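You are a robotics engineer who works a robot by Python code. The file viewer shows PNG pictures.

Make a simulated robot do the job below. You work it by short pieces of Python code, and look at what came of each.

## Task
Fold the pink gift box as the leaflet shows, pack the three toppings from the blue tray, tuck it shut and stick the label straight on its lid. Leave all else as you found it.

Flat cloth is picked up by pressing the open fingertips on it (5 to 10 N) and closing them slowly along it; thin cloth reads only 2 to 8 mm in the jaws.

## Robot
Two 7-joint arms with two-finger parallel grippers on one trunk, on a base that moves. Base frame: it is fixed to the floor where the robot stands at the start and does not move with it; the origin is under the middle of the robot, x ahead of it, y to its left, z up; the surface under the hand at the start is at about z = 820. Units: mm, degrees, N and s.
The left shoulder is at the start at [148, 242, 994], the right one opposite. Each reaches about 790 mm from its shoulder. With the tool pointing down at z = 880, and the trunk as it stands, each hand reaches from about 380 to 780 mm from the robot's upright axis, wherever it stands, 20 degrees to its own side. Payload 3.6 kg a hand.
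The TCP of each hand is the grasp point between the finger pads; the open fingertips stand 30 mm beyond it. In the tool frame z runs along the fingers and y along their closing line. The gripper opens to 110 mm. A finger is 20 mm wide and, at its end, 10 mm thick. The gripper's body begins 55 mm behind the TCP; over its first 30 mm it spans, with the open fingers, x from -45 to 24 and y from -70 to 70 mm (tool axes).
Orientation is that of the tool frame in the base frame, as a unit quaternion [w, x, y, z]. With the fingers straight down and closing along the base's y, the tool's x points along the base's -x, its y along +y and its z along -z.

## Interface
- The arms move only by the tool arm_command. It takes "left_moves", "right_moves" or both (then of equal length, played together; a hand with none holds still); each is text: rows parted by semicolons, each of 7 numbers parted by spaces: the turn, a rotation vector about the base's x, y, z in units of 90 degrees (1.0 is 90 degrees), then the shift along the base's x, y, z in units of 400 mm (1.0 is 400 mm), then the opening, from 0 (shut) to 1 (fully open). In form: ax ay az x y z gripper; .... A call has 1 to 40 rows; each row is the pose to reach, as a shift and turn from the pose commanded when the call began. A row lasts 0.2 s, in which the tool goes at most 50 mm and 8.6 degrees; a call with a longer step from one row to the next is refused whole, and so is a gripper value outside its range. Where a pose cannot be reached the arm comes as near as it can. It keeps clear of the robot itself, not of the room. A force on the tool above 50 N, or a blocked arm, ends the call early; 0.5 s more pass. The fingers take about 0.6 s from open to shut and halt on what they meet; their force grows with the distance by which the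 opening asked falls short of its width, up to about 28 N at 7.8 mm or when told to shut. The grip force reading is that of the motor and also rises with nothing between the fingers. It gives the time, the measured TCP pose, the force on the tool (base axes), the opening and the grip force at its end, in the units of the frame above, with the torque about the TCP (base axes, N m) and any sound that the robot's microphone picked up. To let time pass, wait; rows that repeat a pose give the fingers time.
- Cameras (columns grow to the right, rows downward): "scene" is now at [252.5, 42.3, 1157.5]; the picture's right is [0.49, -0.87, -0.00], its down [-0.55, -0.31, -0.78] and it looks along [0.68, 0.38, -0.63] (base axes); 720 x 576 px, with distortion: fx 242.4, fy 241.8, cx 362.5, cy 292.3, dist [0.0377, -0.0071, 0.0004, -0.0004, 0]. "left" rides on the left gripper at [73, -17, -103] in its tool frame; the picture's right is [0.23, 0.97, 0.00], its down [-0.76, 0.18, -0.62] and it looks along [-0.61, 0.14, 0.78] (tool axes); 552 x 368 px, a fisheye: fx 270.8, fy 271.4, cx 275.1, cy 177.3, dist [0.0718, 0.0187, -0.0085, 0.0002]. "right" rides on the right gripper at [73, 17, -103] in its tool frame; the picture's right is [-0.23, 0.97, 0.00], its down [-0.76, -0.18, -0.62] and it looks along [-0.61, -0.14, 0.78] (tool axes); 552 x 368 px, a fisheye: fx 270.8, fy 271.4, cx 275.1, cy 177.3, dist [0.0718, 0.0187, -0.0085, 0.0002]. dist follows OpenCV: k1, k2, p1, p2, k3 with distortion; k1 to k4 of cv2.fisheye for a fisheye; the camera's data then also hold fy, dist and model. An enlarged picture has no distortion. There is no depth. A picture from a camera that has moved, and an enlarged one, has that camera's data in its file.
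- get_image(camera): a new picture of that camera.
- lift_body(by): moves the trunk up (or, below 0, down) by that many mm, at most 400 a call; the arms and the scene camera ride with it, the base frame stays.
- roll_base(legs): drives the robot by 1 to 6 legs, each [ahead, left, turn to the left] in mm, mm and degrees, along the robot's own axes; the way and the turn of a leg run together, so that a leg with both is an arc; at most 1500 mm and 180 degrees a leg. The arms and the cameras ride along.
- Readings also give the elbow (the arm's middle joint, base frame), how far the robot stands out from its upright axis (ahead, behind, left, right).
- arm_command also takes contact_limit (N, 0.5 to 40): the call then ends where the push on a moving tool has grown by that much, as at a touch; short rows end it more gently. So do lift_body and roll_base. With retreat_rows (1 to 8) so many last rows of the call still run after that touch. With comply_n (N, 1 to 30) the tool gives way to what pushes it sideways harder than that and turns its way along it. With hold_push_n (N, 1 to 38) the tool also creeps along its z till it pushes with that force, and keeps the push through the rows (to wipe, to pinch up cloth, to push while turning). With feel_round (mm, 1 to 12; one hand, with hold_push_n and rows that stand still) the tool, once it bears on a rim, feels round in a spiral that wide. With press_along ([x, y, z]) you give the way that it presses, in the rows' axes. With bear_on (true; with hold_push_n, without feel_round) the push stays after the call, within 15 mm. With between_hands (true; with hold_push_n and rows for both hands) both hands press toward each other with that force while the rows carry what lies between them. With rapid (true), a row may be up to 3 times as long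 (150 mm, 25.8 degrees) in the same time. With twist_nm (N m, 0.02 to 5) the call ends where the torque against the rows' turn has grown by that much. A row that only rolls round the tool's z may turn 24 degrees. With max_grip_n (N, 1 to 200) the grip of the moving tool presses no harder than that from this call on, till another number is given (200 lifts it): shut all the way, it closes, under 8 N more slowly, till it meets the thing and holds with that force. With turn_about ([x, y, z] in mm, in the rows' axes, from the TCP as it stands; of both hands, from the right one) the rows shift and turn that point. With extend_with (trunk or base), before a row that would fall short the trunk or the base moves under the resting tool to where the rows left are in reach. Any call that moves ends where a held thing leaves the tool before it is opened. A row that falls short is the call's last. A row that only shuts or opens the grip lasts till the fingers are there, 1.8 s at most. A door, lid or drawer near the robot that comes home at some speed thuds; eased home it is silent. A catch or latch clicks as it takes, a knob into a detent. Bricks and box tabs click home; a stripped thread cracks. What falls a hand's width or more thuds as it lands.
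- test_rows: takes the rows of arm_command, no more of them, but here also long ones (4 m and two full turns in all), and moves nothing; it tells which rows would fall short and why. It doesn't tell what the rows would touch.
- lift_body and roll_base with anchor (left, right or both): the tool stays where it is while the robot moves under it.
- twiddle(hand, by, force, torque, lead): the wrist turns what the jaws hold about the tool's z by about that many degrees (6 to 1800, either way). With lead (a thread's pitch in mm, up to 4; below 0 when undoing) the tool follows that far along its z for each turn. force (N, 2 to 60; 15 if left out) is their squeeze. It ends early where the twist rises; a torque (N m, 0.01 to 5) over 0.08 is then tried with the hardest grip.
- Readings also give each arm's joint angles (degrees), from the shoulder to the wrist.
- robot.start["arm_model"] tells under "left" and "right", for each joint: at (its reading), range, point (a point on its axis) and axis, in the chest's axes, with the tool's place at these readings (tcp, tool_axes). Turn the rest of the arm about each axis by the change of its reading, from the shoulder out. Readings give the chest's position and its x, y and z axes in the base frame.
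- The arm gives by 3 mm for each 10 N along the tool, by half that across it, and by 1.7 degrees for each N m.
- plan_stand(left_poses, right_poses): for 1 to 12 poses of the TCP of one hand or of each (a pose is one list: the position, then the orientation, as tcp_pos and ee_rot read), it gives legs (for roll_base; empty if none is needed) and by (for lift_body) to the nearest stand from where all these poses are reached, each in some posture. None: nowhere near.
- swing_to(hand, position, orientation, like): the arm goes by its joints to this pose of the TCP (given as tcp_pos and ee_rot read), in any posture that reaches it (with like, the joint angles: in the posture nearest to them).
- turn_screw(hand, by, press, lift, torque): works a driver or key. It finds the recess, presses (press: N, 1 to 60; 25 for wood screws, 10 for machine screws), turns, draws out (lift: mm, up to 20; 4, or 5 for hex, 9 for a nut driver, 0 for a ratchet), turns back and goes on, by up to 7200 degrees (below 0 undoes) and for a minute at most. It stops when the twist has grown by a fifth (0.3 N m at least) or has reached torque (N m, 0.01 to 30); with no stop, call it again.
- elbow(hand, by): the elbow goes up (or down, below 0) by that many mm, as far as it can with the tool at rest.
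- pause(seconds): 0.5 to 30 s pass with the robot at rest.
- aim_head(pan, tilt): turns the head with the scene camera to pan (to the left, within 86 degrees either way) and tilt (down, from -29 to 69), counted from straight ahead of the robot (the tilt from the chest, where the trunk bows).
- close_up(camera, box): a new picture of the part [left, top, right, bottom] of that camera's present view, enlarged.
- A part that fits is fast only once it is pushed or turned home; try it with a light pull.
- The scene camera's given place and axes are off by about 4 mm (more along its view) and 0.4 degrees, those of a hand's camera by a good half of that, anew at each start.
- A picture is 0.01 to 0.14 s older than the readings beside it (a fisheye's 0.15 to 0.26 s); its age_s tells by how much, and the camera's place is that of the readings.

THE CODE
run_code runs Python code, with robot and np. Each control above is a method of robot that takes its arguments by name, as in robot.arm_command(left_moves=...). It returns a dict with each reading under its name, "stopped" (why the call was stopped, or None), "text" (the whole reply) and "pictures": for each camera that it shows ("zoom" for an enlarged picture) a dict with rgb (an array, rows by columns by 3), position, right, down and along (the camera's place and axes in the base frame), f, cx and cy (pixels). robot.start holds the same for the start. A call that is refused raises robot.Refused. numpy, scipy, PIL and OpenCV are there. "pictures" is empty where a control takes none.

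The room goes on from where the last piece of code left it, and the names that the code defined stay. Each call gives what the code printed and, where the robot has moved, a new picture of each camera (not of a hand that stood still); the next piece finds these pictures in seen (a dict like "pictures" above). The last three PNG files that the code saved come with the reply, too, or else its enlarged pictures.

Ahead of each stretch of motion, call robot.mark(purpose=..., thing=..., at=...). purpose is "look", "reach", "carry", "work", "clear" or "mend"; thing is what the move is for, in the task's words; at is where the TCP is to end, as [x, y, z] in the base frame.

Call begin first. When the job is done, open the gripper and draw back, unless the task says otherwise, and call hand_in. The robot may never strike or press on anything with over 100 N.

Request:
begin()

```text
The code runs in /workdir/runs/start0.
time_s: 0.0
left_tcp_pos: [338.3, 380.4, 974.4]
left_ee_rot: [0.0, 0.0, 1.0, 0.0]
left_force: [0.1, 0.2, 0.2]
left_ft_torque: [0.01, -0.01, 0.03]
left_opening: 109.9
left_gripper_force: 0.2
left_joint angles: [49.9, 139.4, -15.4, 133.9, 162.8, -91.1, 45.4]
left_elbow: [63.5, 449.0, 1210.2]
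right_tcp_pos: [410.6, -17.4, 1054.1]
right_ee_rot: [-0.001, 0.0, 1.0, 0.0]
right_force: [-0.5, 0.3, 0.7]
right_ft_torque: [0.05, 0.01, 0.01]
right_opening: 110.1
right_gripper_force: 0.1
right_joint angles: [148.6, 16.1, -83.2, 101.2, -92.6, 121.6, -131.6]
right_elbow: [390.4, -298.8, 1186.7]
trunk travel left (down, up): [-115.0, 648.0]
robot x, y, heading: [-1.1, -1.7, -0.1]
stands out: [475.0, 270.0, 526.0, 355.0]
chest position: [129.5, -0.9, 1001.2]
chest axes: [[0.9332, -0.0001, -0.3593], [0.0, 1.0, -0.0001], [0.3593, 0.0001, 0.9332]]
head pan, tilt: [29.1, 38.9]
at 0 s; pictures: scene, right, left
```

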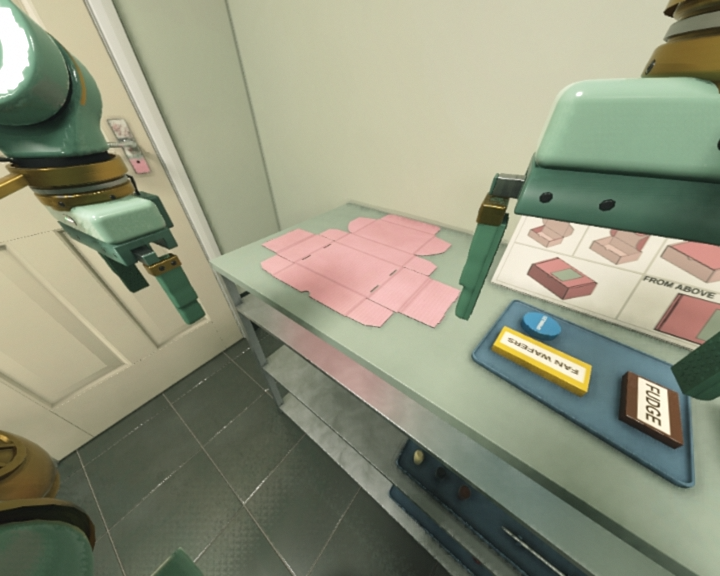

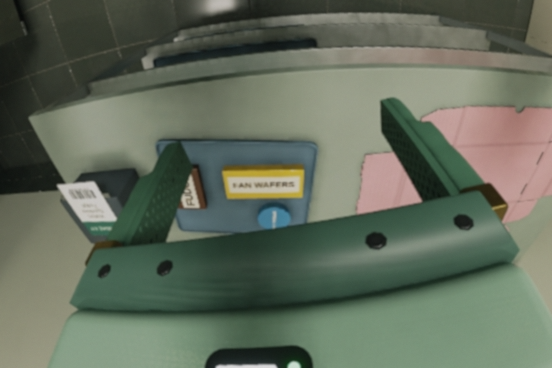

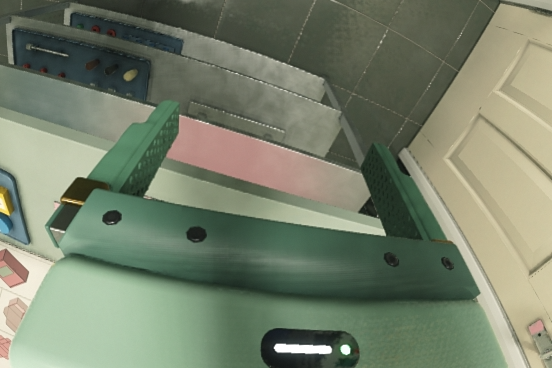

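```python
print(robot.start.keys())
for k,v in robot.start['pictures'].items(): print(k,{a:b for a,b in v.items() if a!='rgb'})
r=robot.close_up(camera='scene',box=[240,190,480,340])
r2=robot.close_up(camera='scene',box=[480,190,720,370])
r3=robot.close_up(camera='right',box=[30,120,200,260])
print(robot.start['arm_model'])
```

```text
dict_keys(['stopped', 'text', 'time_s', 'left_tcp_pos', 'left_ee_rot', 'left_force', 'left_ft_torque', 'left_opening', 'left_gripper_force', 'left_joint angles', 'left_elbow', 'right_tcp_pos', 'right_ee_rot', 'right_force', 'right_ft_torque', 'right_opening', 'right_gripper_force', 'right_joint angles', 'right_elbow', 'trunk travel left (down, up)', 'robot x, y, heading', 'stands out', 'chest position', 'chest axes', 'head pan, tilt', 'pictures', 'arm_model'])
scene {'position': array([ 252.5,   42.3, 1157.5]), 'right': array([ 4.859e-01, -8.740e-01, -2.000e-04]), 'down': array([-0.5498, -0.3055, -0.7775]), 'along': array([ 0.6795,  0.3779, -0.6289]), 'f': 242.4, 'cx': 362.5, 'cy': 292.3, 'fy': 241.8, 'dist': array([ 0.0377, -0.0071,  0.0004, -0.0004,  0.    ]), 'model': 'radial', 'age_s': 0.034}
right {'position': array([3.380e+02, 1.000e-01, 1.158e+03]), 'right': array([2.269e-01, 9.739e-01, 3.000e-04]), 'down': array([ 0.7624, -0.1778,  0.6222]), 'along': array([ 0.606 , -0.141 , -0.7829]), 'f': 270.8, 'cx': 275.1, 'cy': 177.3, 'fy': 271.4, 'dist': array([ 0.0718,  0.0187, -0.0085,  0.0002]), 'model': 'fisheye', 'age_s': 0.247}
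left {'position': array([ 264.4,  362.8, 1076.2]), 'right': array([-2.259e-01,  9.742e-01,  7.000e-04]), 'down': array([0.7634, 0.1766, 0.6213]), 'along': array([ 0.6051,  0.1409, -0.7836]), 'f': 270.8, 'cx': 275.1, 'cy': 177.3, 'fy': 271.4, 'dist': array([ 0.0718,  0.0187, -0.0085,  0.0002]), 'model': 'fisheye', 'age_s': 0.224}
{'left': {'at': [49.85, 139.38, -15.37, 133.94, 162.8, -91.09, 45.41], 'range': [[-66.0, 170.0], [-23.0, 147.0], [-147.0, 147.0], [2.0, 144.0], [-164.0, 164.0], [-164.0, 164.0], [-172.0, 172.0]], 'point': [[19.3, 173.5, 0.1], [19.3, 241.6, 0.1], [-35.0, 302.5, 45.9], [-139.8, 450.5, 171.0], [-49.7, 440.0, 204.2], [135.4, 379.9, 226.1], [155.2, 379.9, 174.7]], 'axis': [[0.0001, -1.0, -0.0001], [0.6443, -0.0001, 0.7648], [0.5805, -0.651, -0.4891], [0.3093, 0.7319, -0.6071], [-0.9452, 0.3069, -0.1115], [-0.7554, -0.6078, 0.245], [-0.3596, 0.0001, 0.9331]], 'slides': [False, False, False, False, False, False, False], 'tcp': [203.8, 379.9, 48.8], 'tool_axes': [[-0.9331, 0.0002, -0.3596], [0.0002, 1.0, 0.0], [0.3596, -0.0001, -0.9331]]}, 'right': {'at': [148.63, 16.09, -83.2, 101.18, -92.58, 121.62, -131.59], 'range': [[-66.0, 170.0], [-23.0, 147.0], [-147.0, 147.0], [2.0, 144.0], [-164.0, 164.0], [-164.0, 164.0], [-172.0, 172.0]], 'point': [[19.3, -173.8, 0.1], [19.3, -241.9, 0.1], [66.1, -267.8, 76.9], [176.5, -300.5, 264.8], [185.9, -211.8, 302.1], [175.0, -18.0, 327.9], [194.7, -18.0, 276.6]], 'axis': [[0.0001, -1.0, -0.0001], [0.8541, 0.0001, -0.5201], [0.4997, -0.2772, 0.8206], [-0.8652, -0.1139, 0.4884], [-0.0557, 0.9897, 0.132], [-0.4253, 0.5747, -0.6992], [0.3588, 0.0002, -0.9334]], 'slides': [False, False, False, False, False, False, False], 'tcp': [243.1, -18.0, 150.6], 'tool_axes': [[-0.9334, -0.0002, -0.3588], [-0.0003, 1.0, 0.0001], [0.3588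, 0.0002, -0.9334]]}}
at 0 s; pictures: 002_zoom.png, 003_zoom.png, 004_zoom.png
```

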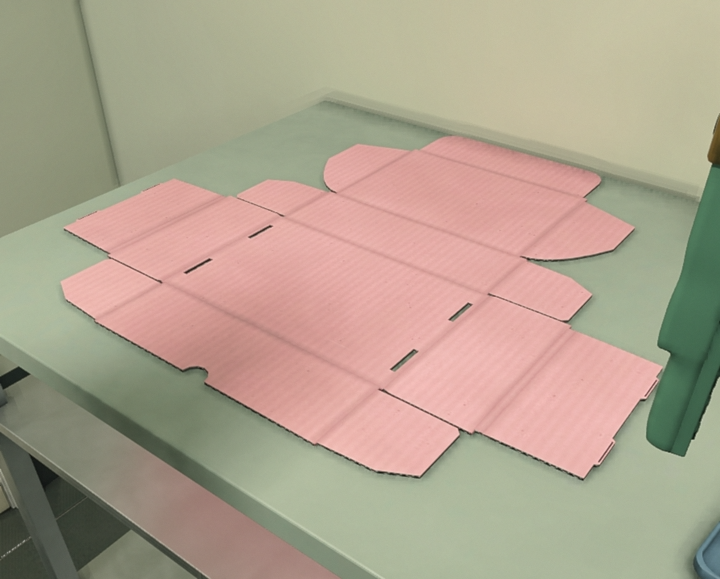

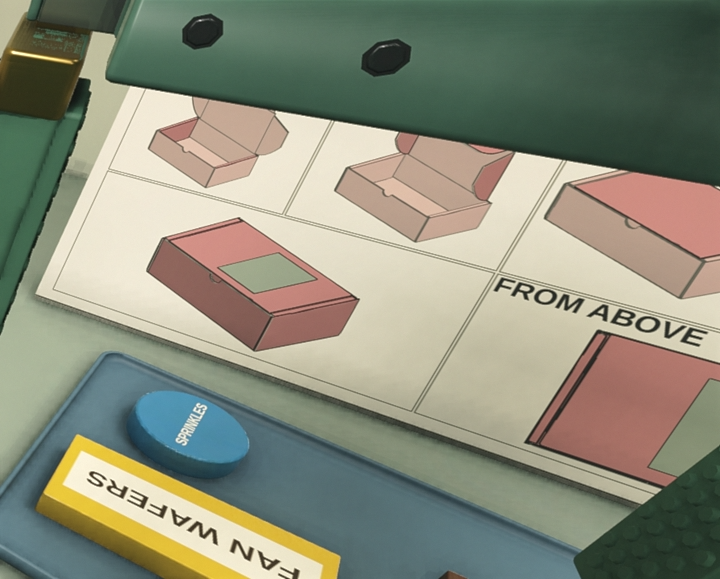

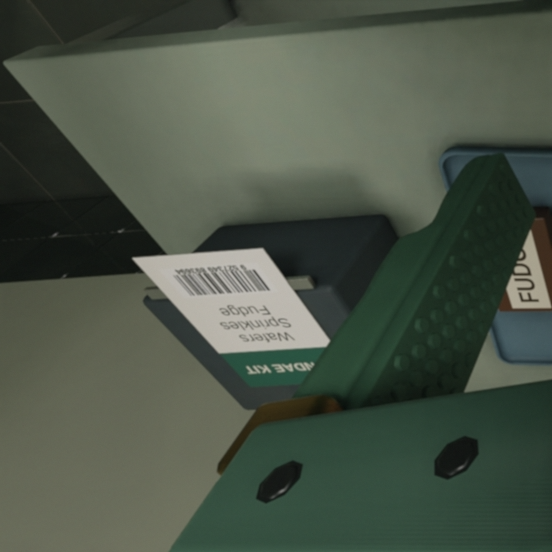

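```python
import cv2, numpy as np, pickle
from PIL import Image, ImageDraw
from scipy.spatial.transform import Rotation as Rot
np.set_printoptions(precision=1,suppress=True,linewidth=160)
def ray(p,u,v):
    K=np.array([[p['f'],0,p['cx']],[0,p.get('fy',p['f']),p['cy']],[0,0,1.]])
    pt=np.array([[[u,v]]],float)
    m=p.get('model')
    if m=='fisheye': n=cv2.fisheye.undistortPoints(pt,K,np.array(p['dist'],float))[0,0]
    elif m=='radial': n=cv2.undistortPoints(pt,K,np.array(p['dist'],float))[0,0]
    else: n=np.array([(u-p['cx'])/p['f'],(v-p['cy'])/p.get('fy',p['f'])])
    d=n[0]*np.array(p['right'])+n[1]*np.array(p['down'])+np.array(p['along'])
    return np.array(p['position'],float),d/np.linalg.norm(d)
def onz(p,u,v,z):
    o,d=ray(p,u,v); return o+d*(z-o[2])/d[2]
def onpl(p,u,v,p0,n):
    o,d=ray(p,u,v); n=np.array(n,float); return o+d*((np.array(p0)-o)@n)/(d@n)
def proj(p,P):
    P=np.atleast_2d(np.array(P,float))-np.array(p['position'])
    c=np.stack([P@np.array(p['right']),P@np.array(p['down']),P@np.array(p['along'])],1)
    K=np.array([[p['f'],0,p['cx']],[0,p.get('fy',p['f']),p['cy']],[0,0,1.]])
    m=p.get('model')
    if m=='fisheye':
        r=np.hypot(c[:,0],c[:,1])+1e-9; th=np.arctan2(r,c[:,2]); k=p['dist']
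        td=th*(1+k[0]*th**2+k[1]*th**4+k[2]*th**6+k[3]*th**8)
        return np.stack([K[0,0]*td*c[:,0]/r+K[0,2],K[1,1]*td*c[:,1]/r+K[1,2]],1)
    if m=='radial': return cv2.projectPoints(c.reshape(-1,1,3),np.zeros(3),np.zeros(3),K,np.array(p['dist'],float))[0][:,0]
    return np.stack([K[0,0]*c[:,0]/c[:,2]+K[0,2],K[1,1]*c[:,1]/c[:,2]+K[1,2]],1)
def tri(obs):
    A=np.zeros((3,3));b=np.zeros(3)
    for p,u,v in obs:
        o,d=ray(p,u,v);M=np.eye(3)-np.outer(d,d);A+=M;b+=M@o
    X=np.linalg.solve(A,b)
    return X,[np.linalg.norm(np.cross(X-ray(p,u,v)[0],ray(p,u,v)[1])) for p,u,v in obs]
def ortho(p,xr,yr,z,s=2,grid=50,name=None):
    # top view: up = +x, left = +y
    xs=np.arange(xr[1],xr[0],-1/s); ys=np.arange(yr[1],yr[0],-1/s)
    X,Y=np.meshgrid(xs,ys,indexing='ij')
    uv=proj(p,np.stack([X.ravel(),Y.ravel(),np.full(X.size,z)],1)).reshape(X.shape+(2,)).astype(np.float32)
    im=cv2.remap(np.ascontiguousarray(p['rgb']),uv[...,0],uv[...,1],cv2.INTER_CUBIC)
    I=Image.fromarray(im);D=ImageDraw.Draw(I)
    if grid:
        for x in range(int(np.ceil(xr[0]/grid)*grid),int(xr[1])+1,grid):
            r=(xr[1]-x)*s; D.text((0,r-5),str(x),fill=(0,0,255))
            for y in range(int(np.ceil(yr[0]/grid)*grid),int(yr[1])+1,grid):
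                c=(yr[1]-y)*s; D.line([c-3,r,c+3,r],fill=(0,0,255));D.line([c,r-3,c,r+3],fill=(0,0,255))
        for y in range(int(np.ceil(yr[0]/grid)*grid),int(yr[1])+1,grid):
            D.text(((yr[1]-y)*s-8,0),str(y),fill=(0,0,255))
    if name: I.save(name)
    return I
Z0=r['pictures']['zoom']; print({a:b for a,b in Z0.items() if a!='rgb'})
S0=robot.start['pictures']
ortho(Z0,(380,860),(40,620),820,s=2,name='o1.png')
ortho(S0['scene'],(300,900),(-400,700),820,s=1,name='o2.png')
ortho(S0['right'],(300,900),(-600,500),820,s=1,name='o3.png')
```

```text
{'position': array([ 252.5,   42.3, 1157.5]), 'right': array([ 0.5, -0.9, -0. ]), 'down': array([-0.5, -0.3, -0.8]), 'along': array([ 0.7,  0.4, -0.6]), 'f': 733.9, 'cx': 367.1, 'cy': 371.2, 'age_s': 0.034}
at 0 s; pictures: o1.png, o2.png, o3.png
```

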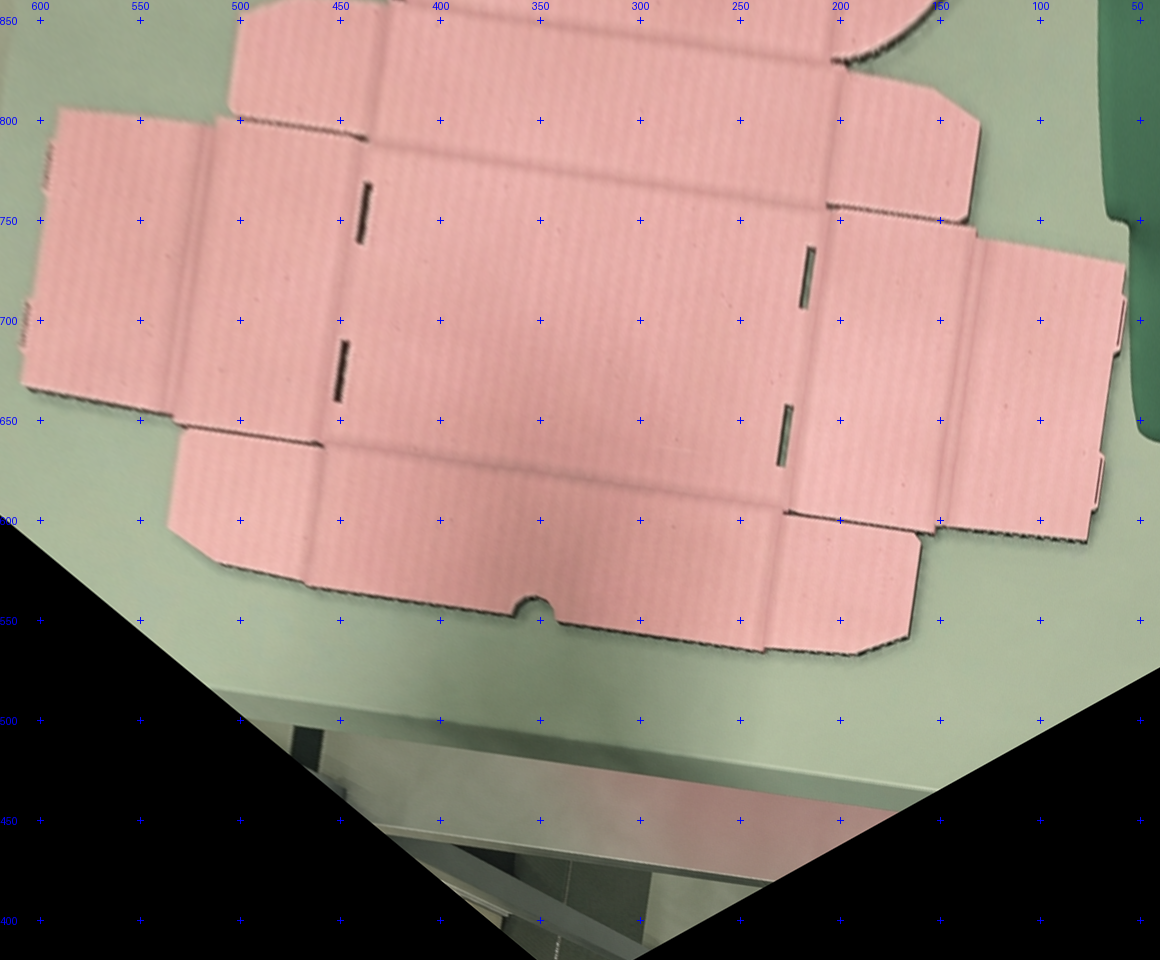

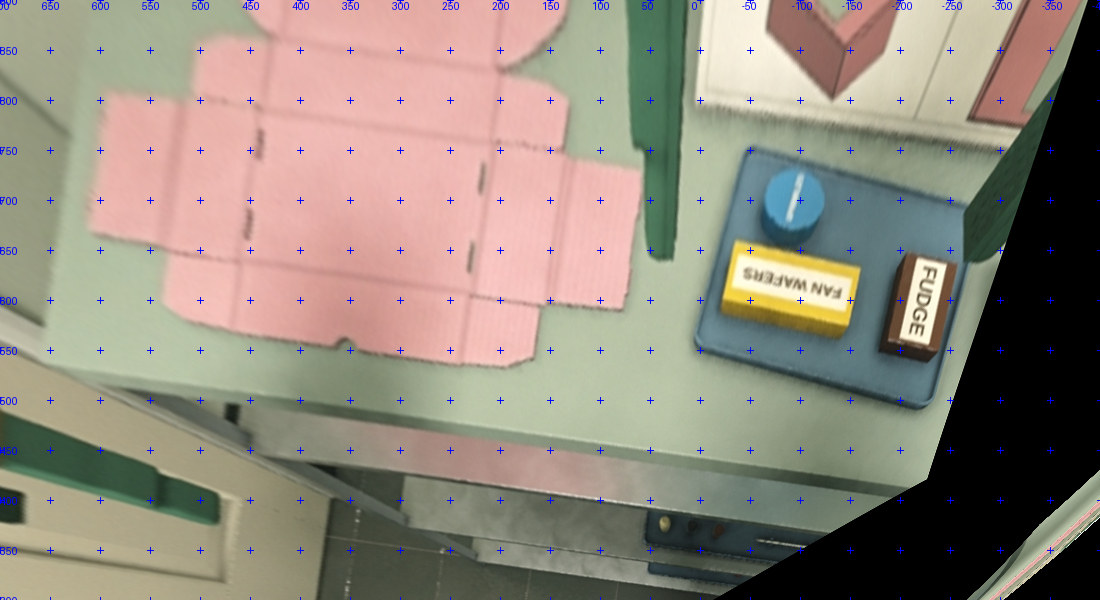

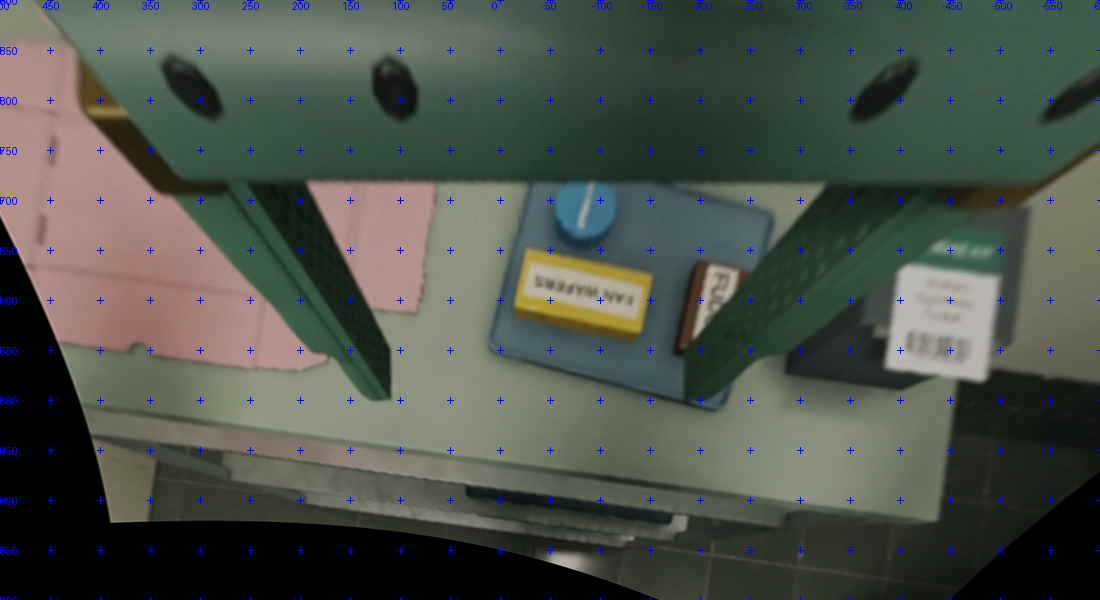

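```python
sc=S0['scene']
for uv in [(245,338),(150,402),(60,460)]: print('door foot',onz(sc,*uv,0))
for uv in [(211,261),(349,203),(470,232),(560,487)]: print('table',onz(sc,*uv,820))
ortho(sc,(-300,1200),(0,1300),0,s=0.6,grid=100,name='o1.png')
ortho(S0['left'],(300,900),(-200,800),820,s=1,name='o2.png')
z=robot.close_up(camera='scene',box=[300,190,480,300])
ortho(z['pictures']['zoom'],(700,1080),(60,560),820,s=2,name='o3.png')
```

```text
door foot [ 766.1 1148.8    0. ]
door foot [ 281.  1219.1    0. ]
door foot [ -13.9 1274.5    0. ]
table [539.6 651.4 820. ]
table [1093.3  572.1  820. ]
table [1048.    95.7  820. ]
table [ 426.2 -107.6  820. ]
at 0 s; pictures: o1.png, o2.png, o3.png
```

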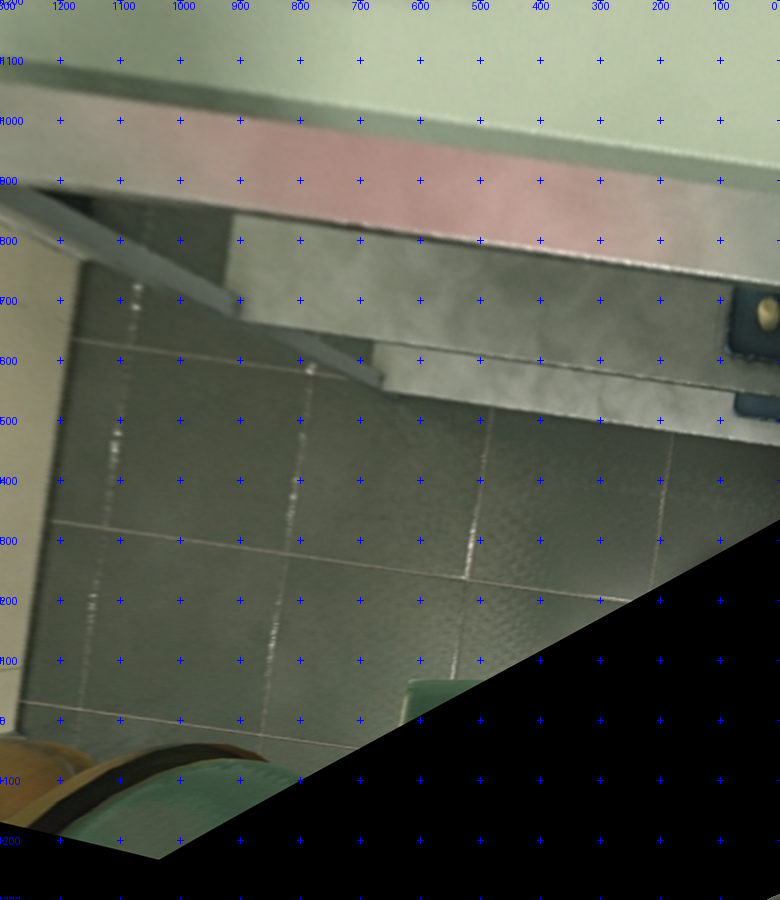

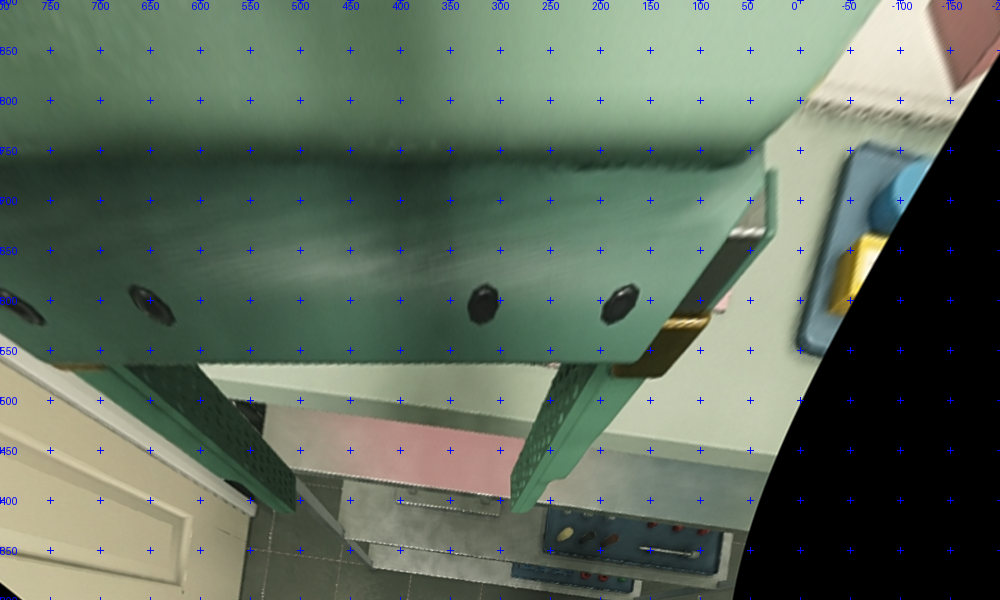

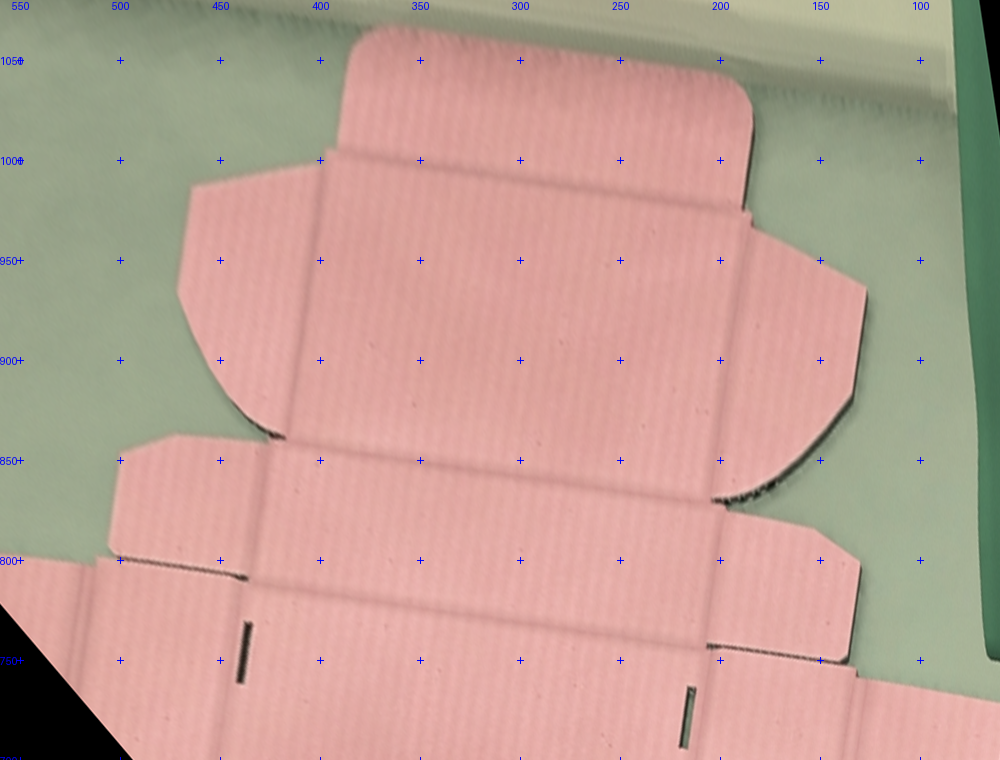

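```python
from scipy.spatial.transform import Slerp
ST={}
def upd(r):
    for k,v in r.items():
        if k not in('pictures','text'): ST[k]=v
    return r
upd(robot.start)
def q2R(q): return Rot.from_quat([q[1],q[2],q[3],q[0]])
def R2q(R):
    q=R.as_quat(); return [float(q[3]),float(q[0]),float(q[1]),float(q[2])]
def pose(h): return np.array(ST[h+'_tcp_pos'],float),q2R(ST[h+'_ee_rot'])
def rowtxt(rows): return '; '.join(' '.join('%.5f'%x for x in r) for r in rows)
def show(r):
    print('stopped:',r.get('stopped'),'t',r.get('time_s'))
    for h in('left','right'):
        if h+'_tcp_pos' in r: print(h,r[h+'_tcp_pos'],r[h+'_ee_rot'],'F',r[h+'_force'],'T',r[h+'_ft_torque'],'op',r[h+'_opening'],'gf',r[h+'_gripper_force'])
robot.mark(purpose='look',thing='leaflet',at=[340,-290,1030])
n=7
rows=[[0,0,0,-70/400*s,-273/400*s,-24/400*s,1] for s in [(i+1)/n for i in range(n)]]
r=upd(robot.arm_command(right_moves=rowtxt(rows))); print(r['text'])
r=upd(robot.aim_head(pan=-18,tilt=25)); print(r['text'])
```

```text
time_s: 2.5
left_tcp_pos: [337.6, 379.0, 973.0]
left_ee_rot: [0.0, 0.0, 1.0, 0.0]
left_force: [0.0, 0.4, -0.1]
left_ft_torque: [0.01, 0.02, -0.04]
left_opening: 109.9
left_gripper_force: 0.0
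left_joint angles: [49.8, 139.4, -15.3, 133.9, 162.9, -91.1, 45.4]
left_elbow: [63.5, 449.0, 1210.2]
right_tcp_pos: [342.1, -292.0, 1030.4]
right_ee_rot: [0.0, -0.001, 1.0, 0.0]
right_force: [-0.5, 0.0, 0.5]
right_ft_torque: [-0.01, -0.02, -0.01]
right_opening: 110.1
right_gripper_force: 0.1
right_joint angles: [160.5, 70.9, -89.9, 131.1, -103.9, 147.1, -169.9]
right_elbow: [232.7, -525.7, 1092.9]
right joints allow a turn about the tool's z of: [350.0, 0.0]
trunk travel left (down, up): [-115.0, 648.0]
robot x, y, heading: [-1.1, -1.7, -0.1]
stands out: [397.0, 270.0, 525.0, 591.0]
chest position: [129.4, -1.2, 1001.2]
chest axes: [[0.9333, 0.0, -0.3591], [0.0, 1.0, 0.0002], [0.3591, -0.0002, 0.9333]]
head pan, tilt: [29.1, 38.9]
time_s: 4.1
left_tcp_pos: [337.7, 379.1, 972.9]
left_ee_rot: [0.0, 0.0, 1.0, 0.0]
left_force: [0.0, 0.0, 0.1]
left_ft_torque: [0.0, -0.04, 0.01]
left_opening: 109.9
left_gripper_force: 0.0
left_joint angles: [49.8, 139.4, -15.3, 133.9, 162.9, -91.1, 45.4]
left_elbow: [63.5, 449.0, 1210.2]
right_tcp_pos: [342.2, -291.7, 1030.4]
right_ee_rot: [-0.001, 0.0, 1.0, 0.0]
right_force: [-0.4, -0.3, 0.0]
right_ft_torque: [-0.01, -0.02, 0.03]
right_opening: 110.1
right_gripper_force: 0.1
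right_joint angles: [160.5, 70.9, -89.9, 131.1, -103.9, 147.1, -169.8]
right_elbow: [232.7, -525.7, 1092.9]
trunk travel left (down, up): [-115.0, 648.0]
robot x, y, heading: [-1.1, -1.7, -0.1]
stands out: [397.0, 270.0, 525.0, 591.0]
chest position: [129.5, -1.0, 1001.2]
chest axes: [[0.9333, 0.0, -0.3592], [0.0, 1.0, 0.0], [0.3592, 0.0, 0.9333]]
head pan, tilt: [-17.9, 24.9]
at 4 s; pictures: scene, right
```

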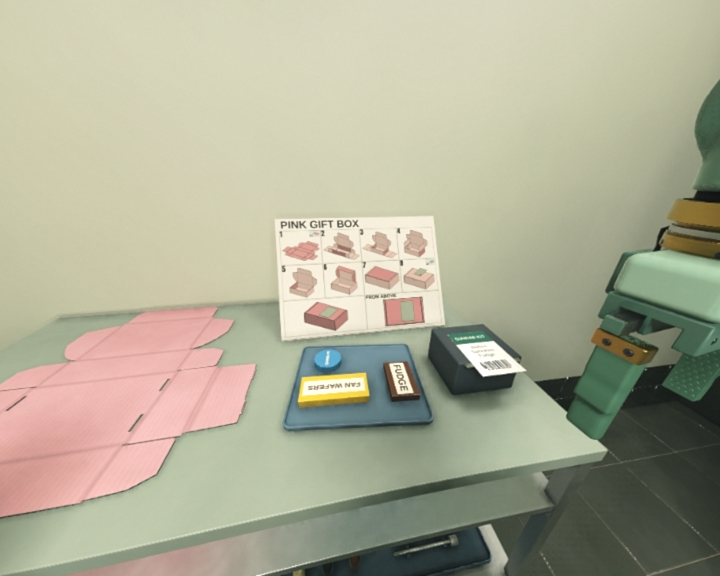

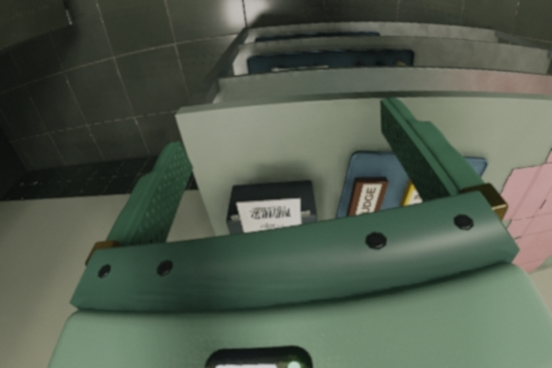

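```python
S1=dict(seen)
a=robot.close_up(camera='scene',box=[272,212,362,302])
b=robot.close_up(camera='scene',box=[354,212,444,302])
c=robot.close_up(camera='scene',box=[272,210,448,345])
LA,LB,LC=a,b,c
```

```text
at 4 s; pictures: 009_zoom.png, 010_zoom.png, 011_zoom.png
```

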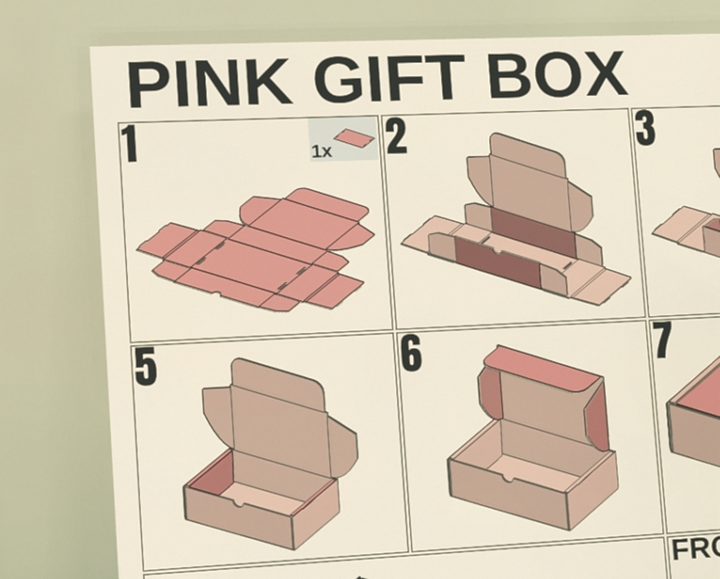

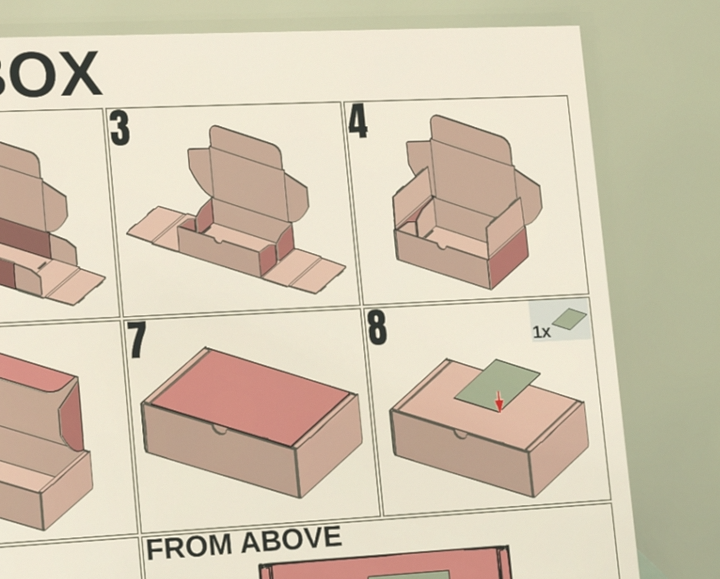

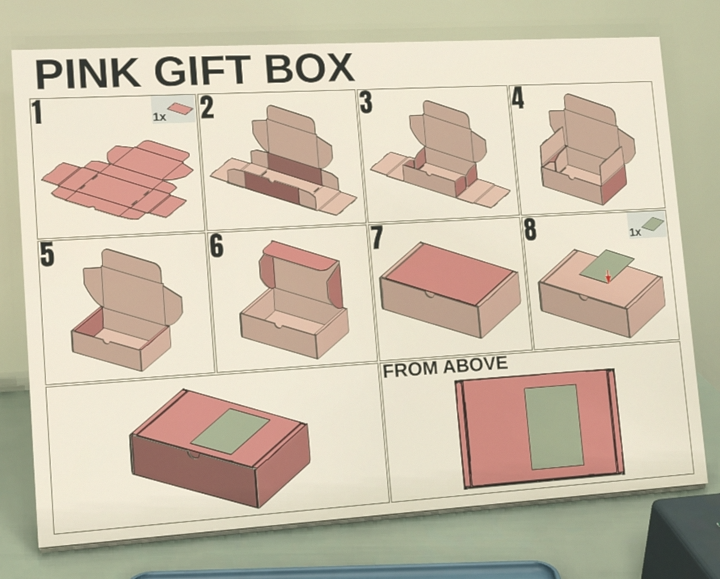

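```python
LD=robot.close_up(camera='scene',box=[362,280,442,344])
LE=robot.close_up(camera='scene',box=[420,310,540,406])
LF=robot.close_up(camera='scene',box=[275,330,445,440])
```

```text
at 4 s; pictures: 012_zoom.png, 013_zoom.png, 014_zoom.png
```

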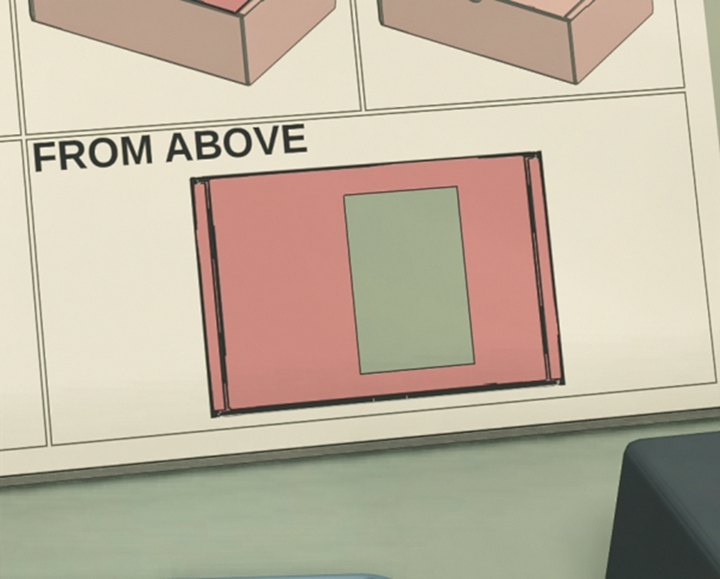

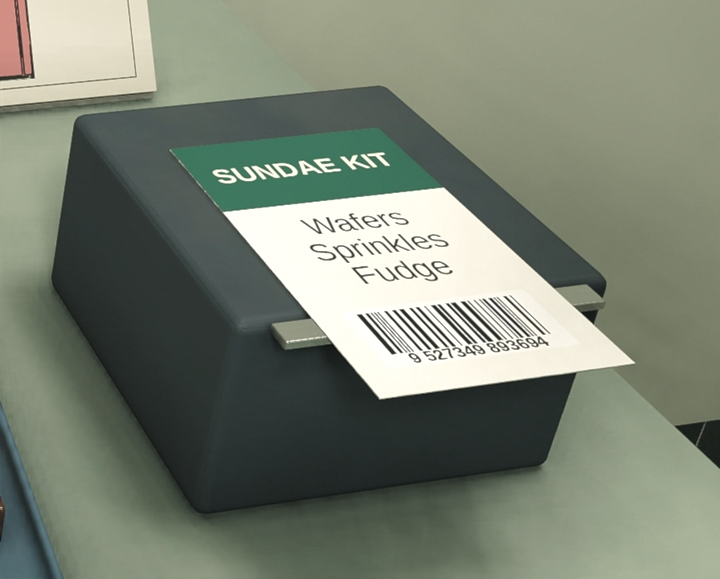

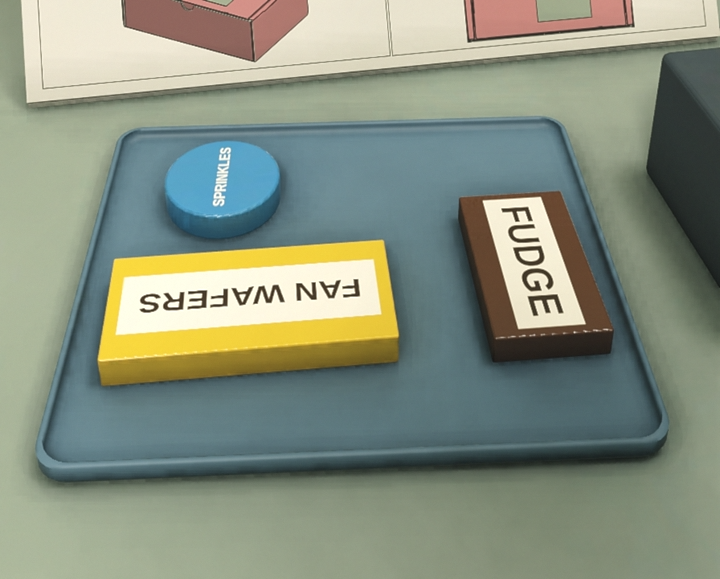

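```python
a=robot.close_up(camera='scene',box=[318,224,400,266])
b=robot.close_up(camera='scene',box=[278,260,366,302])
c=robot.close_up(camera='right',box=[210,160,330,250]); LG=c
```

```text
at 4 s; pictures: 015_zoom.png, 016_zoom.png, 017_zoom.png
```

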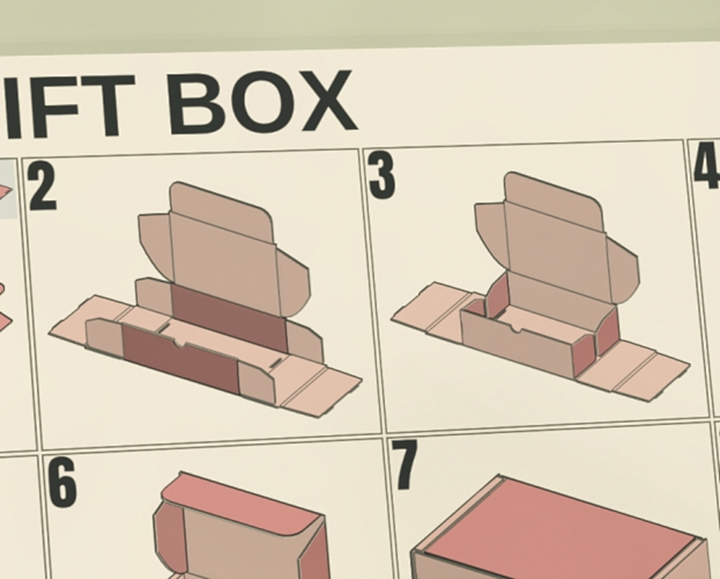

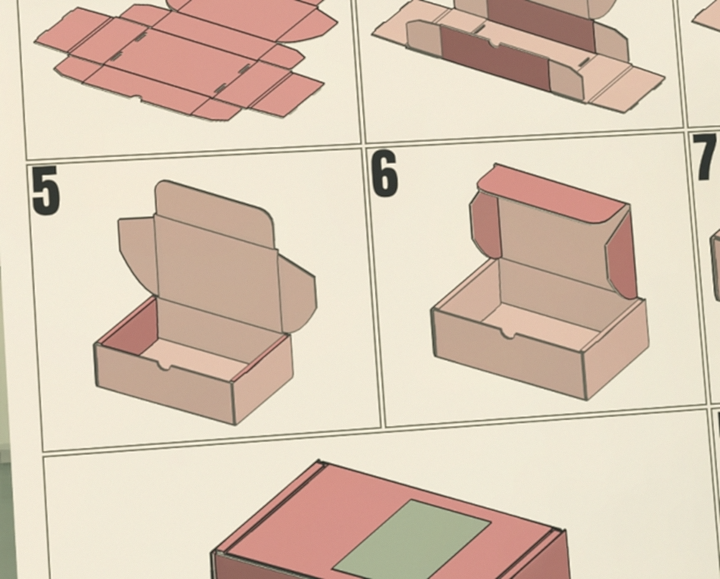

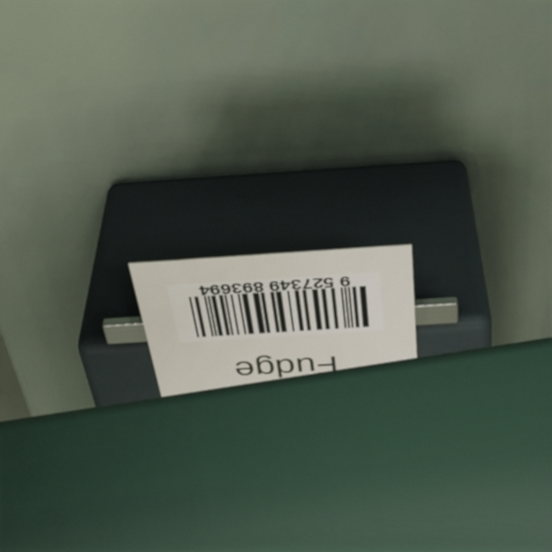

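```python
AM=robot.start['arm_model']
def fk_chest(h,q,pts=False):
    m=AM[h]; R=np.eye(3); t=np.zeros(3); P=[];A=[]
    for i in range(7):
        a=np.array(m['axis'][i]);a=a/np.linalg.norm(a); p=np.array(m['point'][i])
        P.append(R@p+t);A.append(R@a)
        Ri=Rot.from_rotvec(a*np.radians(q[i]-m['at'][i])).as_matrix()
        t=R@(p-Ri@p)+t; R=R@Ri
    tcp=R@np.array(m['tcp'])+t; Rt=R@np.array(m['tool_axes']).T
    return (tcp,Rt,np.array(P),np.array(A)) if pts else (tcp,Rt)
def chest(): return np.array(ST['chest position']),np.array(ST['chest axes']).T
def fk(h,q,ch=None):
    c,C=ch or chest(); t,R,P,A=fk_chest(h,q,True); return c+C@t,C@R,(C@P.T).T+c,(C@A.T).T
for h in('left','right'):
    t,R,P,A=fk(h,ST[h+'_joint angles']); print(t,ST[h+'_tcp_pos'],P[3],ST[h+'_elbow'],P[5]); print(np.round(R,3))
# label place from leaflet by homography
p=LD['pictures']['zoom']
src=np.float32([[191,178],[541,151.5],[565,384],[212,417]])
H=cv2.getPerspectiveTransform(src,np.float32([[0,0],[1,0],[1,1],[0,1]]))
print(cv2.perspectiveTransform(np.float32([[[344,195],[457.5,186],[474.5,363.5],[360,374],[207,179],[526,154]]]),H).round(3).tolist())
```

```text
[337.4 378.6 973.8] [337.7, 379.1, 972.9] [  60.6  449.4 1211.2] [63.5, 449.0, 1210.2] [ 337.2  378.8 1163.8]
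[[-1.  0.  0.]
 [ 0.  1. -0.]
 [-0. -0. -1.]]
[ 340.8 -292.9 1031.3] [342.2, -291.7, 1030.4] [ 231.8 -528.2 1092.9] [232.7, -525.7, 1092.9] [ 341.  -292.8 1221.2]
[[-1. -0. -0.]
 [-0.  1. -0.]
 [ 0. -0. -1.]]
[[[0.4230000078678131, 0.12099999934434891], [0.7490000128746033, 0.12099999934434891], [0.746999979019165, 0.8790000081062317], [0.42100000381469727, 0.8790000081062317], [0.04399999976158142, 0.008999999612569809], [0.9559999704360962, 0.006000000052154064]]]
at 4 s; pictures: none, as the robot has not moved
```

```python
from scipy.optimize import least_squares
def rodr(a,th):
    K=np.array([[0,-a[2],a[1]],[a[2],0,-a[0]],[-a[1],a[0],0]]);return np.eye(3)+np.sin(th)*K+(1-np.cos(th))*K@K
_M={h:dict(a=[np.array(a)/np.linalg.norm(a) for a in AM[h]['axis']],p=[np.array(p) for p in AM[h]['point']],at=np.array(AM[h]['at']),rng=np.array(AM[h]['range']),tcp=np.array(AM[h]['tcp']),ax=np.array(AM[h]['tool_axes']).T) for h in AM}
def fk_chest(h,q,pts=False):
    m=_M[h]; R=np.eye(3); t=np.zeros(3); P=[];A=[]
    for i in range(7):
        a=m['a'][i];p=m['p'][i]; P.append(R@p+t);A.append(R@a)
        Ri=rodr(a,np.radians(q[i]-m['at'][i])); t=R@(p-Ri@p)+t; R=R@Ri
    return (R@m['tcp']+t,R@m['ax'],np.array(P),np.array(A))
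def ik(h,p,R,q0,ch=None,it=60,center=0.0):
    q=np.array(q0,float);rng=_M[h]['rng'];mid=rng.mean(1);half=(rng[:,1]-rng[:,0])/2
    for k in range(it):
        t,Rt,P,A=fk(h,q,ch)
        e=np.r_[(p-t)/200,Rot.from_matrix(R@Rt.T).as_rotvec()]
        J=np.vstack([np.cross(A,t-P).T/200,A.T])
        Ji=J.T@np.linalg.inv(J@J.T+1e-3*np.eye(6))
        x=(q-mid)/half; g=-x**5*center*(k<it-10)
        dq=Ji@e+(np.eye(7)-Ji@J)@g
        m=np.abs(dq).max()
        if m>0.3: dq*=0.3/m
        q=np.clip(q+np.degrees(dq),rng[:,0],rng[:,1])
        if center==0 and np.linalg.norm(e)<1e-3: break
    t,Rt,P,A=fk(h,q,ch)
    return q,np.linalg.norm(p-t),np.degrees(np.linalg.norm(Rot.from_matrix(R@Rt.T).as_rotvec())),P
def margin(h,q):
    rng=_M[h]['rng'];return np.minimum(q-rng[:,0],rng[:,1]-q).min()
def iks(h,p,R,ch=None,n=12,seed=0):
    rs=np.random.RandomState(seed);rng=_M[h]['rng'];out=[]
    for i in range(n):
        q0=rng[:,0]+(rng[:,1]-rng[:,0])*(0.15+0.7*rs.rand(7))
        q,ep,er,P=ik(h,np.array(p,float),R,q0,ch,it=60,center=0.3)
        if ep<2 and er<1: out.append((margin(h,q),q,P[3]))
    out.sort(key=lambda x:-x[0]);return out
def tool(z,y):
    z=np.array(z,float);z/=np.linalg.norm(z);y=np.array(y,float);y-=z*(y@z);y/=np.linalg.norm(y)
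    return np.stack([np.cross(y,z),y,z],1)
c0,C0=chest()
tests={'down':([583,0,860],[0,0,-1],[0,1,0]),'down_u':([500,0,860],[0,0,-1],[-1,0,0]),'down_u2':([500,0,860],[0,0,-1],[1,0,0]),
'tilt_side':([583,60,860],[0,-.7,-.7],[0,.7,-.7]),'tilt_fwd':([480,40,860],[.7,0,-.7],[0,1,0]),'far':([780,160,860],[0,0,-1],[0,1,0]),'lid':([660,120,1000],[0.3,-.9,-.3],[1,0,0]),'lid2':([660,120,1000],[0.3,-.9,-.3],[-1,0,0])}
for dz in(0,100,200):
    print('dz',dz)
    for k,(p,z,y) in tests.items():
        o=iks('left',p,tool(z,y),(c0+[0,0,dz],C0),n=8)
        print('  ',k,[(round(m),q.round().astype(int).tolist(),e.round().astype(int).tolist()) for m,q,e in o[:1]])
```

```text
dz 0
   down [(30, [118, 9, -90, 79, 134, -113, 107], [458, 260, 1034])]
   down_u [(36, [127, 13, -98, 100, -106, 100, -36], [447, 283, 1078])]
   down_u2 []
   tilt_side [(43, [80, 30, -45, 98, 121, -99, 86], [399, 377, 866])]
   tilt_fwd [(8, [131, 15, -106, 136, 95, -113, 160], [440, 295, 1093])]
   far []
   lid [(53, [112, 49, -81, 91, -54, 47, 113], [372, 459, 1005])]
   lid2 [(53, [113, 50, -82, 91, -53, 47, -67], [372, 459, 1008])]
dz 100
   down [(32, [104, 9, -89, 79, 118, -108, 105], [458, 261, 1059])]
   down_u [(35, [117, 12, -105, 100, -113, 90, -29], [458, 278, 1120])]
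   down_u2 []
   tilt_side [(48, [65, 25, -39, 95, 110, -98, 75], [364, 358, 900])]
   tilt_fwd [(12, [25, -9, -43, 132, 12, -126, 69], [188, 173, 791])]
   far []
   lid [(52, [106, 50, -89, 92, -41, 38, 97], [369, 462, 1075])]
   lid2 [(52, [105, 50, -88, 92, -43, 38, -82], [369, 461, 1071])]
dz 200
   down [(30, [88, 7, -83, 73, 100, -105, 98], [438, 249, 1076])]
   down_u [(33, [106, 10, -110, 94, -121, 82, -26], [457, 266, 1155])]
   down_u2 []
   tilt_side [(41, [53, 18, -32, 85, 99, -96, 60], [327, 322, 951])]
   tilt_fwd [(23, [26, 7, -51, 121, 8, -108, 81], [190, 258, 884])]
   far []
   lid [(52, [98, 47, -95, 86, -26, 35, 75], [374, 450, 1138])]
   lid2 [(58, [91, 47, -85, 86, -38, 37, -97], [368, 450, 1118])]
at 4 s; pictures: none, as the robot has not moved
```

```python
robot.mark(purpose='reach',thing='pink gift box',at=[512,745,973])
r=upd(robot.roll_base(legs=[[96,422,-8]])); print(r['text'])
r=upd(robot.aim_head(pan=0,tilt=45)); show(r)
```

```text
time_s: 6.9
left_tcp_pos: [515.9, 737.8, 972.4]
left_ee_rot: [0.0, 0.073, 0.997, -0.001]
left_force: [0.7, -0.1, -0.1]
left_ft_torque: [-0.04, 0.01, -0.01]
left_opening: 109.9
left_gripper_force: 0.2
left_joint angles: [49.8, 139.4, -15.3, 133.9, 162.9, -91.1, 45.4]
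left_elbow: [251.2, 847.0, 1209.6]
right_tcp_pos: [423.3, 72.0, 1031.3]
right_ee_rot: [0.0, 0.072, 0.997, 0.0]
right_force: [-0.4, -0.1, 0.1]
right_ft_torque: [-0.03, 0.04, 0.02]
right_opening: 110.1
right_gripper_force: 0.0
right_joint angles: [160.5, 70.9, -89.9, 131.1, -103.9, 147.1, -169.8]
right_elbow: [279.2, -144.6, 1093.9]
trunk travel left (down, up): [-115.0, 648.0]
robot x, y, heading: [128.9, 408.5, -8.5]
stands out: [397.0, 282.0, 526.0, 590.0]
chest position: [256.0, 391.1, 1001.4]
chest axes: [[0.9235, -0.1344, -0.3593], [0.1439, 0.9896, -0.0004], [0.3556, -0.0513, 0.9332]]
head pan, tilt: [-17.9, 24.9]
stopped: None t 8.2
left [515.0, 736.2, 972.5] [0.0, 0.073, 0.997, -0.001] F [-0.3, 0.3, -0.9] T [-0.01, -0.03, -0.01] op 109.9 gf 0.0
right [423.1, 70.9, 1031.2] [0.0, 0.073, 0.997, -0.001] F [-0.2, 0.9, 0.5] T [0.02, 0.0, 0.0] op 110.1 gf 0.0
at 8 s; pictures: scene, right, left
```

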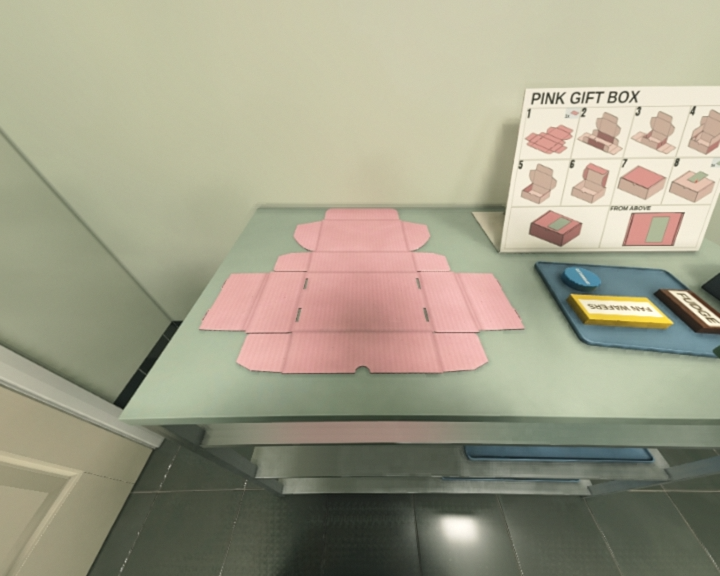

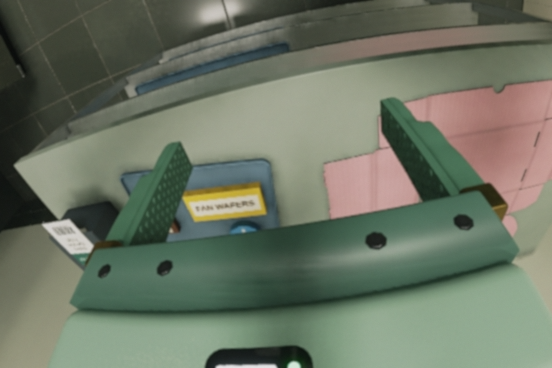

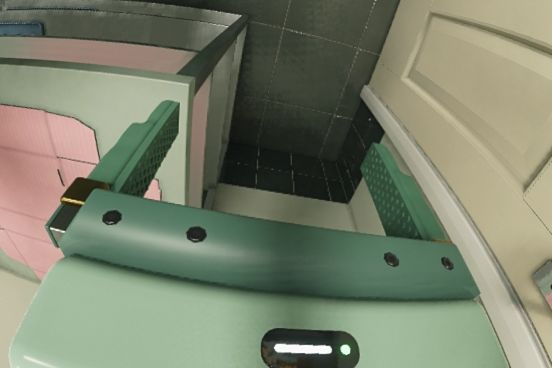

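```python
S2=dict(seen)
def zoom(cam,box): return robot.close_up(camera=cam,box=box)['pictures']['zoom']
ZA=zoom('scene',[190,250,370,394]); ZB=zoom('scene',[355,250,535,394]); ZC=zoom('scene',[270,190,460,310])
print({a:b for a,b in S2['scene'].items() if a!='rgb'})
```

```text
{'position': array([ 383.1,  371.9, 1148.7]), 'right': array([-0.1, -1. ,  0. ]), 'down': array([-0.7,  0.1, -0.7]), 'along': array([ 0.7, -0.1, -0.7]), 'f': 242.4, 'cx': 362.5, 'cy': 292.3, 'fy': 241.8, 'dist': array([ 0., -0.,  0., -0.,  0.]), 'model': 'radial', 'age_s': 0.036}
at 8 s; pictures: 021_zoom.png, 022_zoom.png, 023_zoom.png
```

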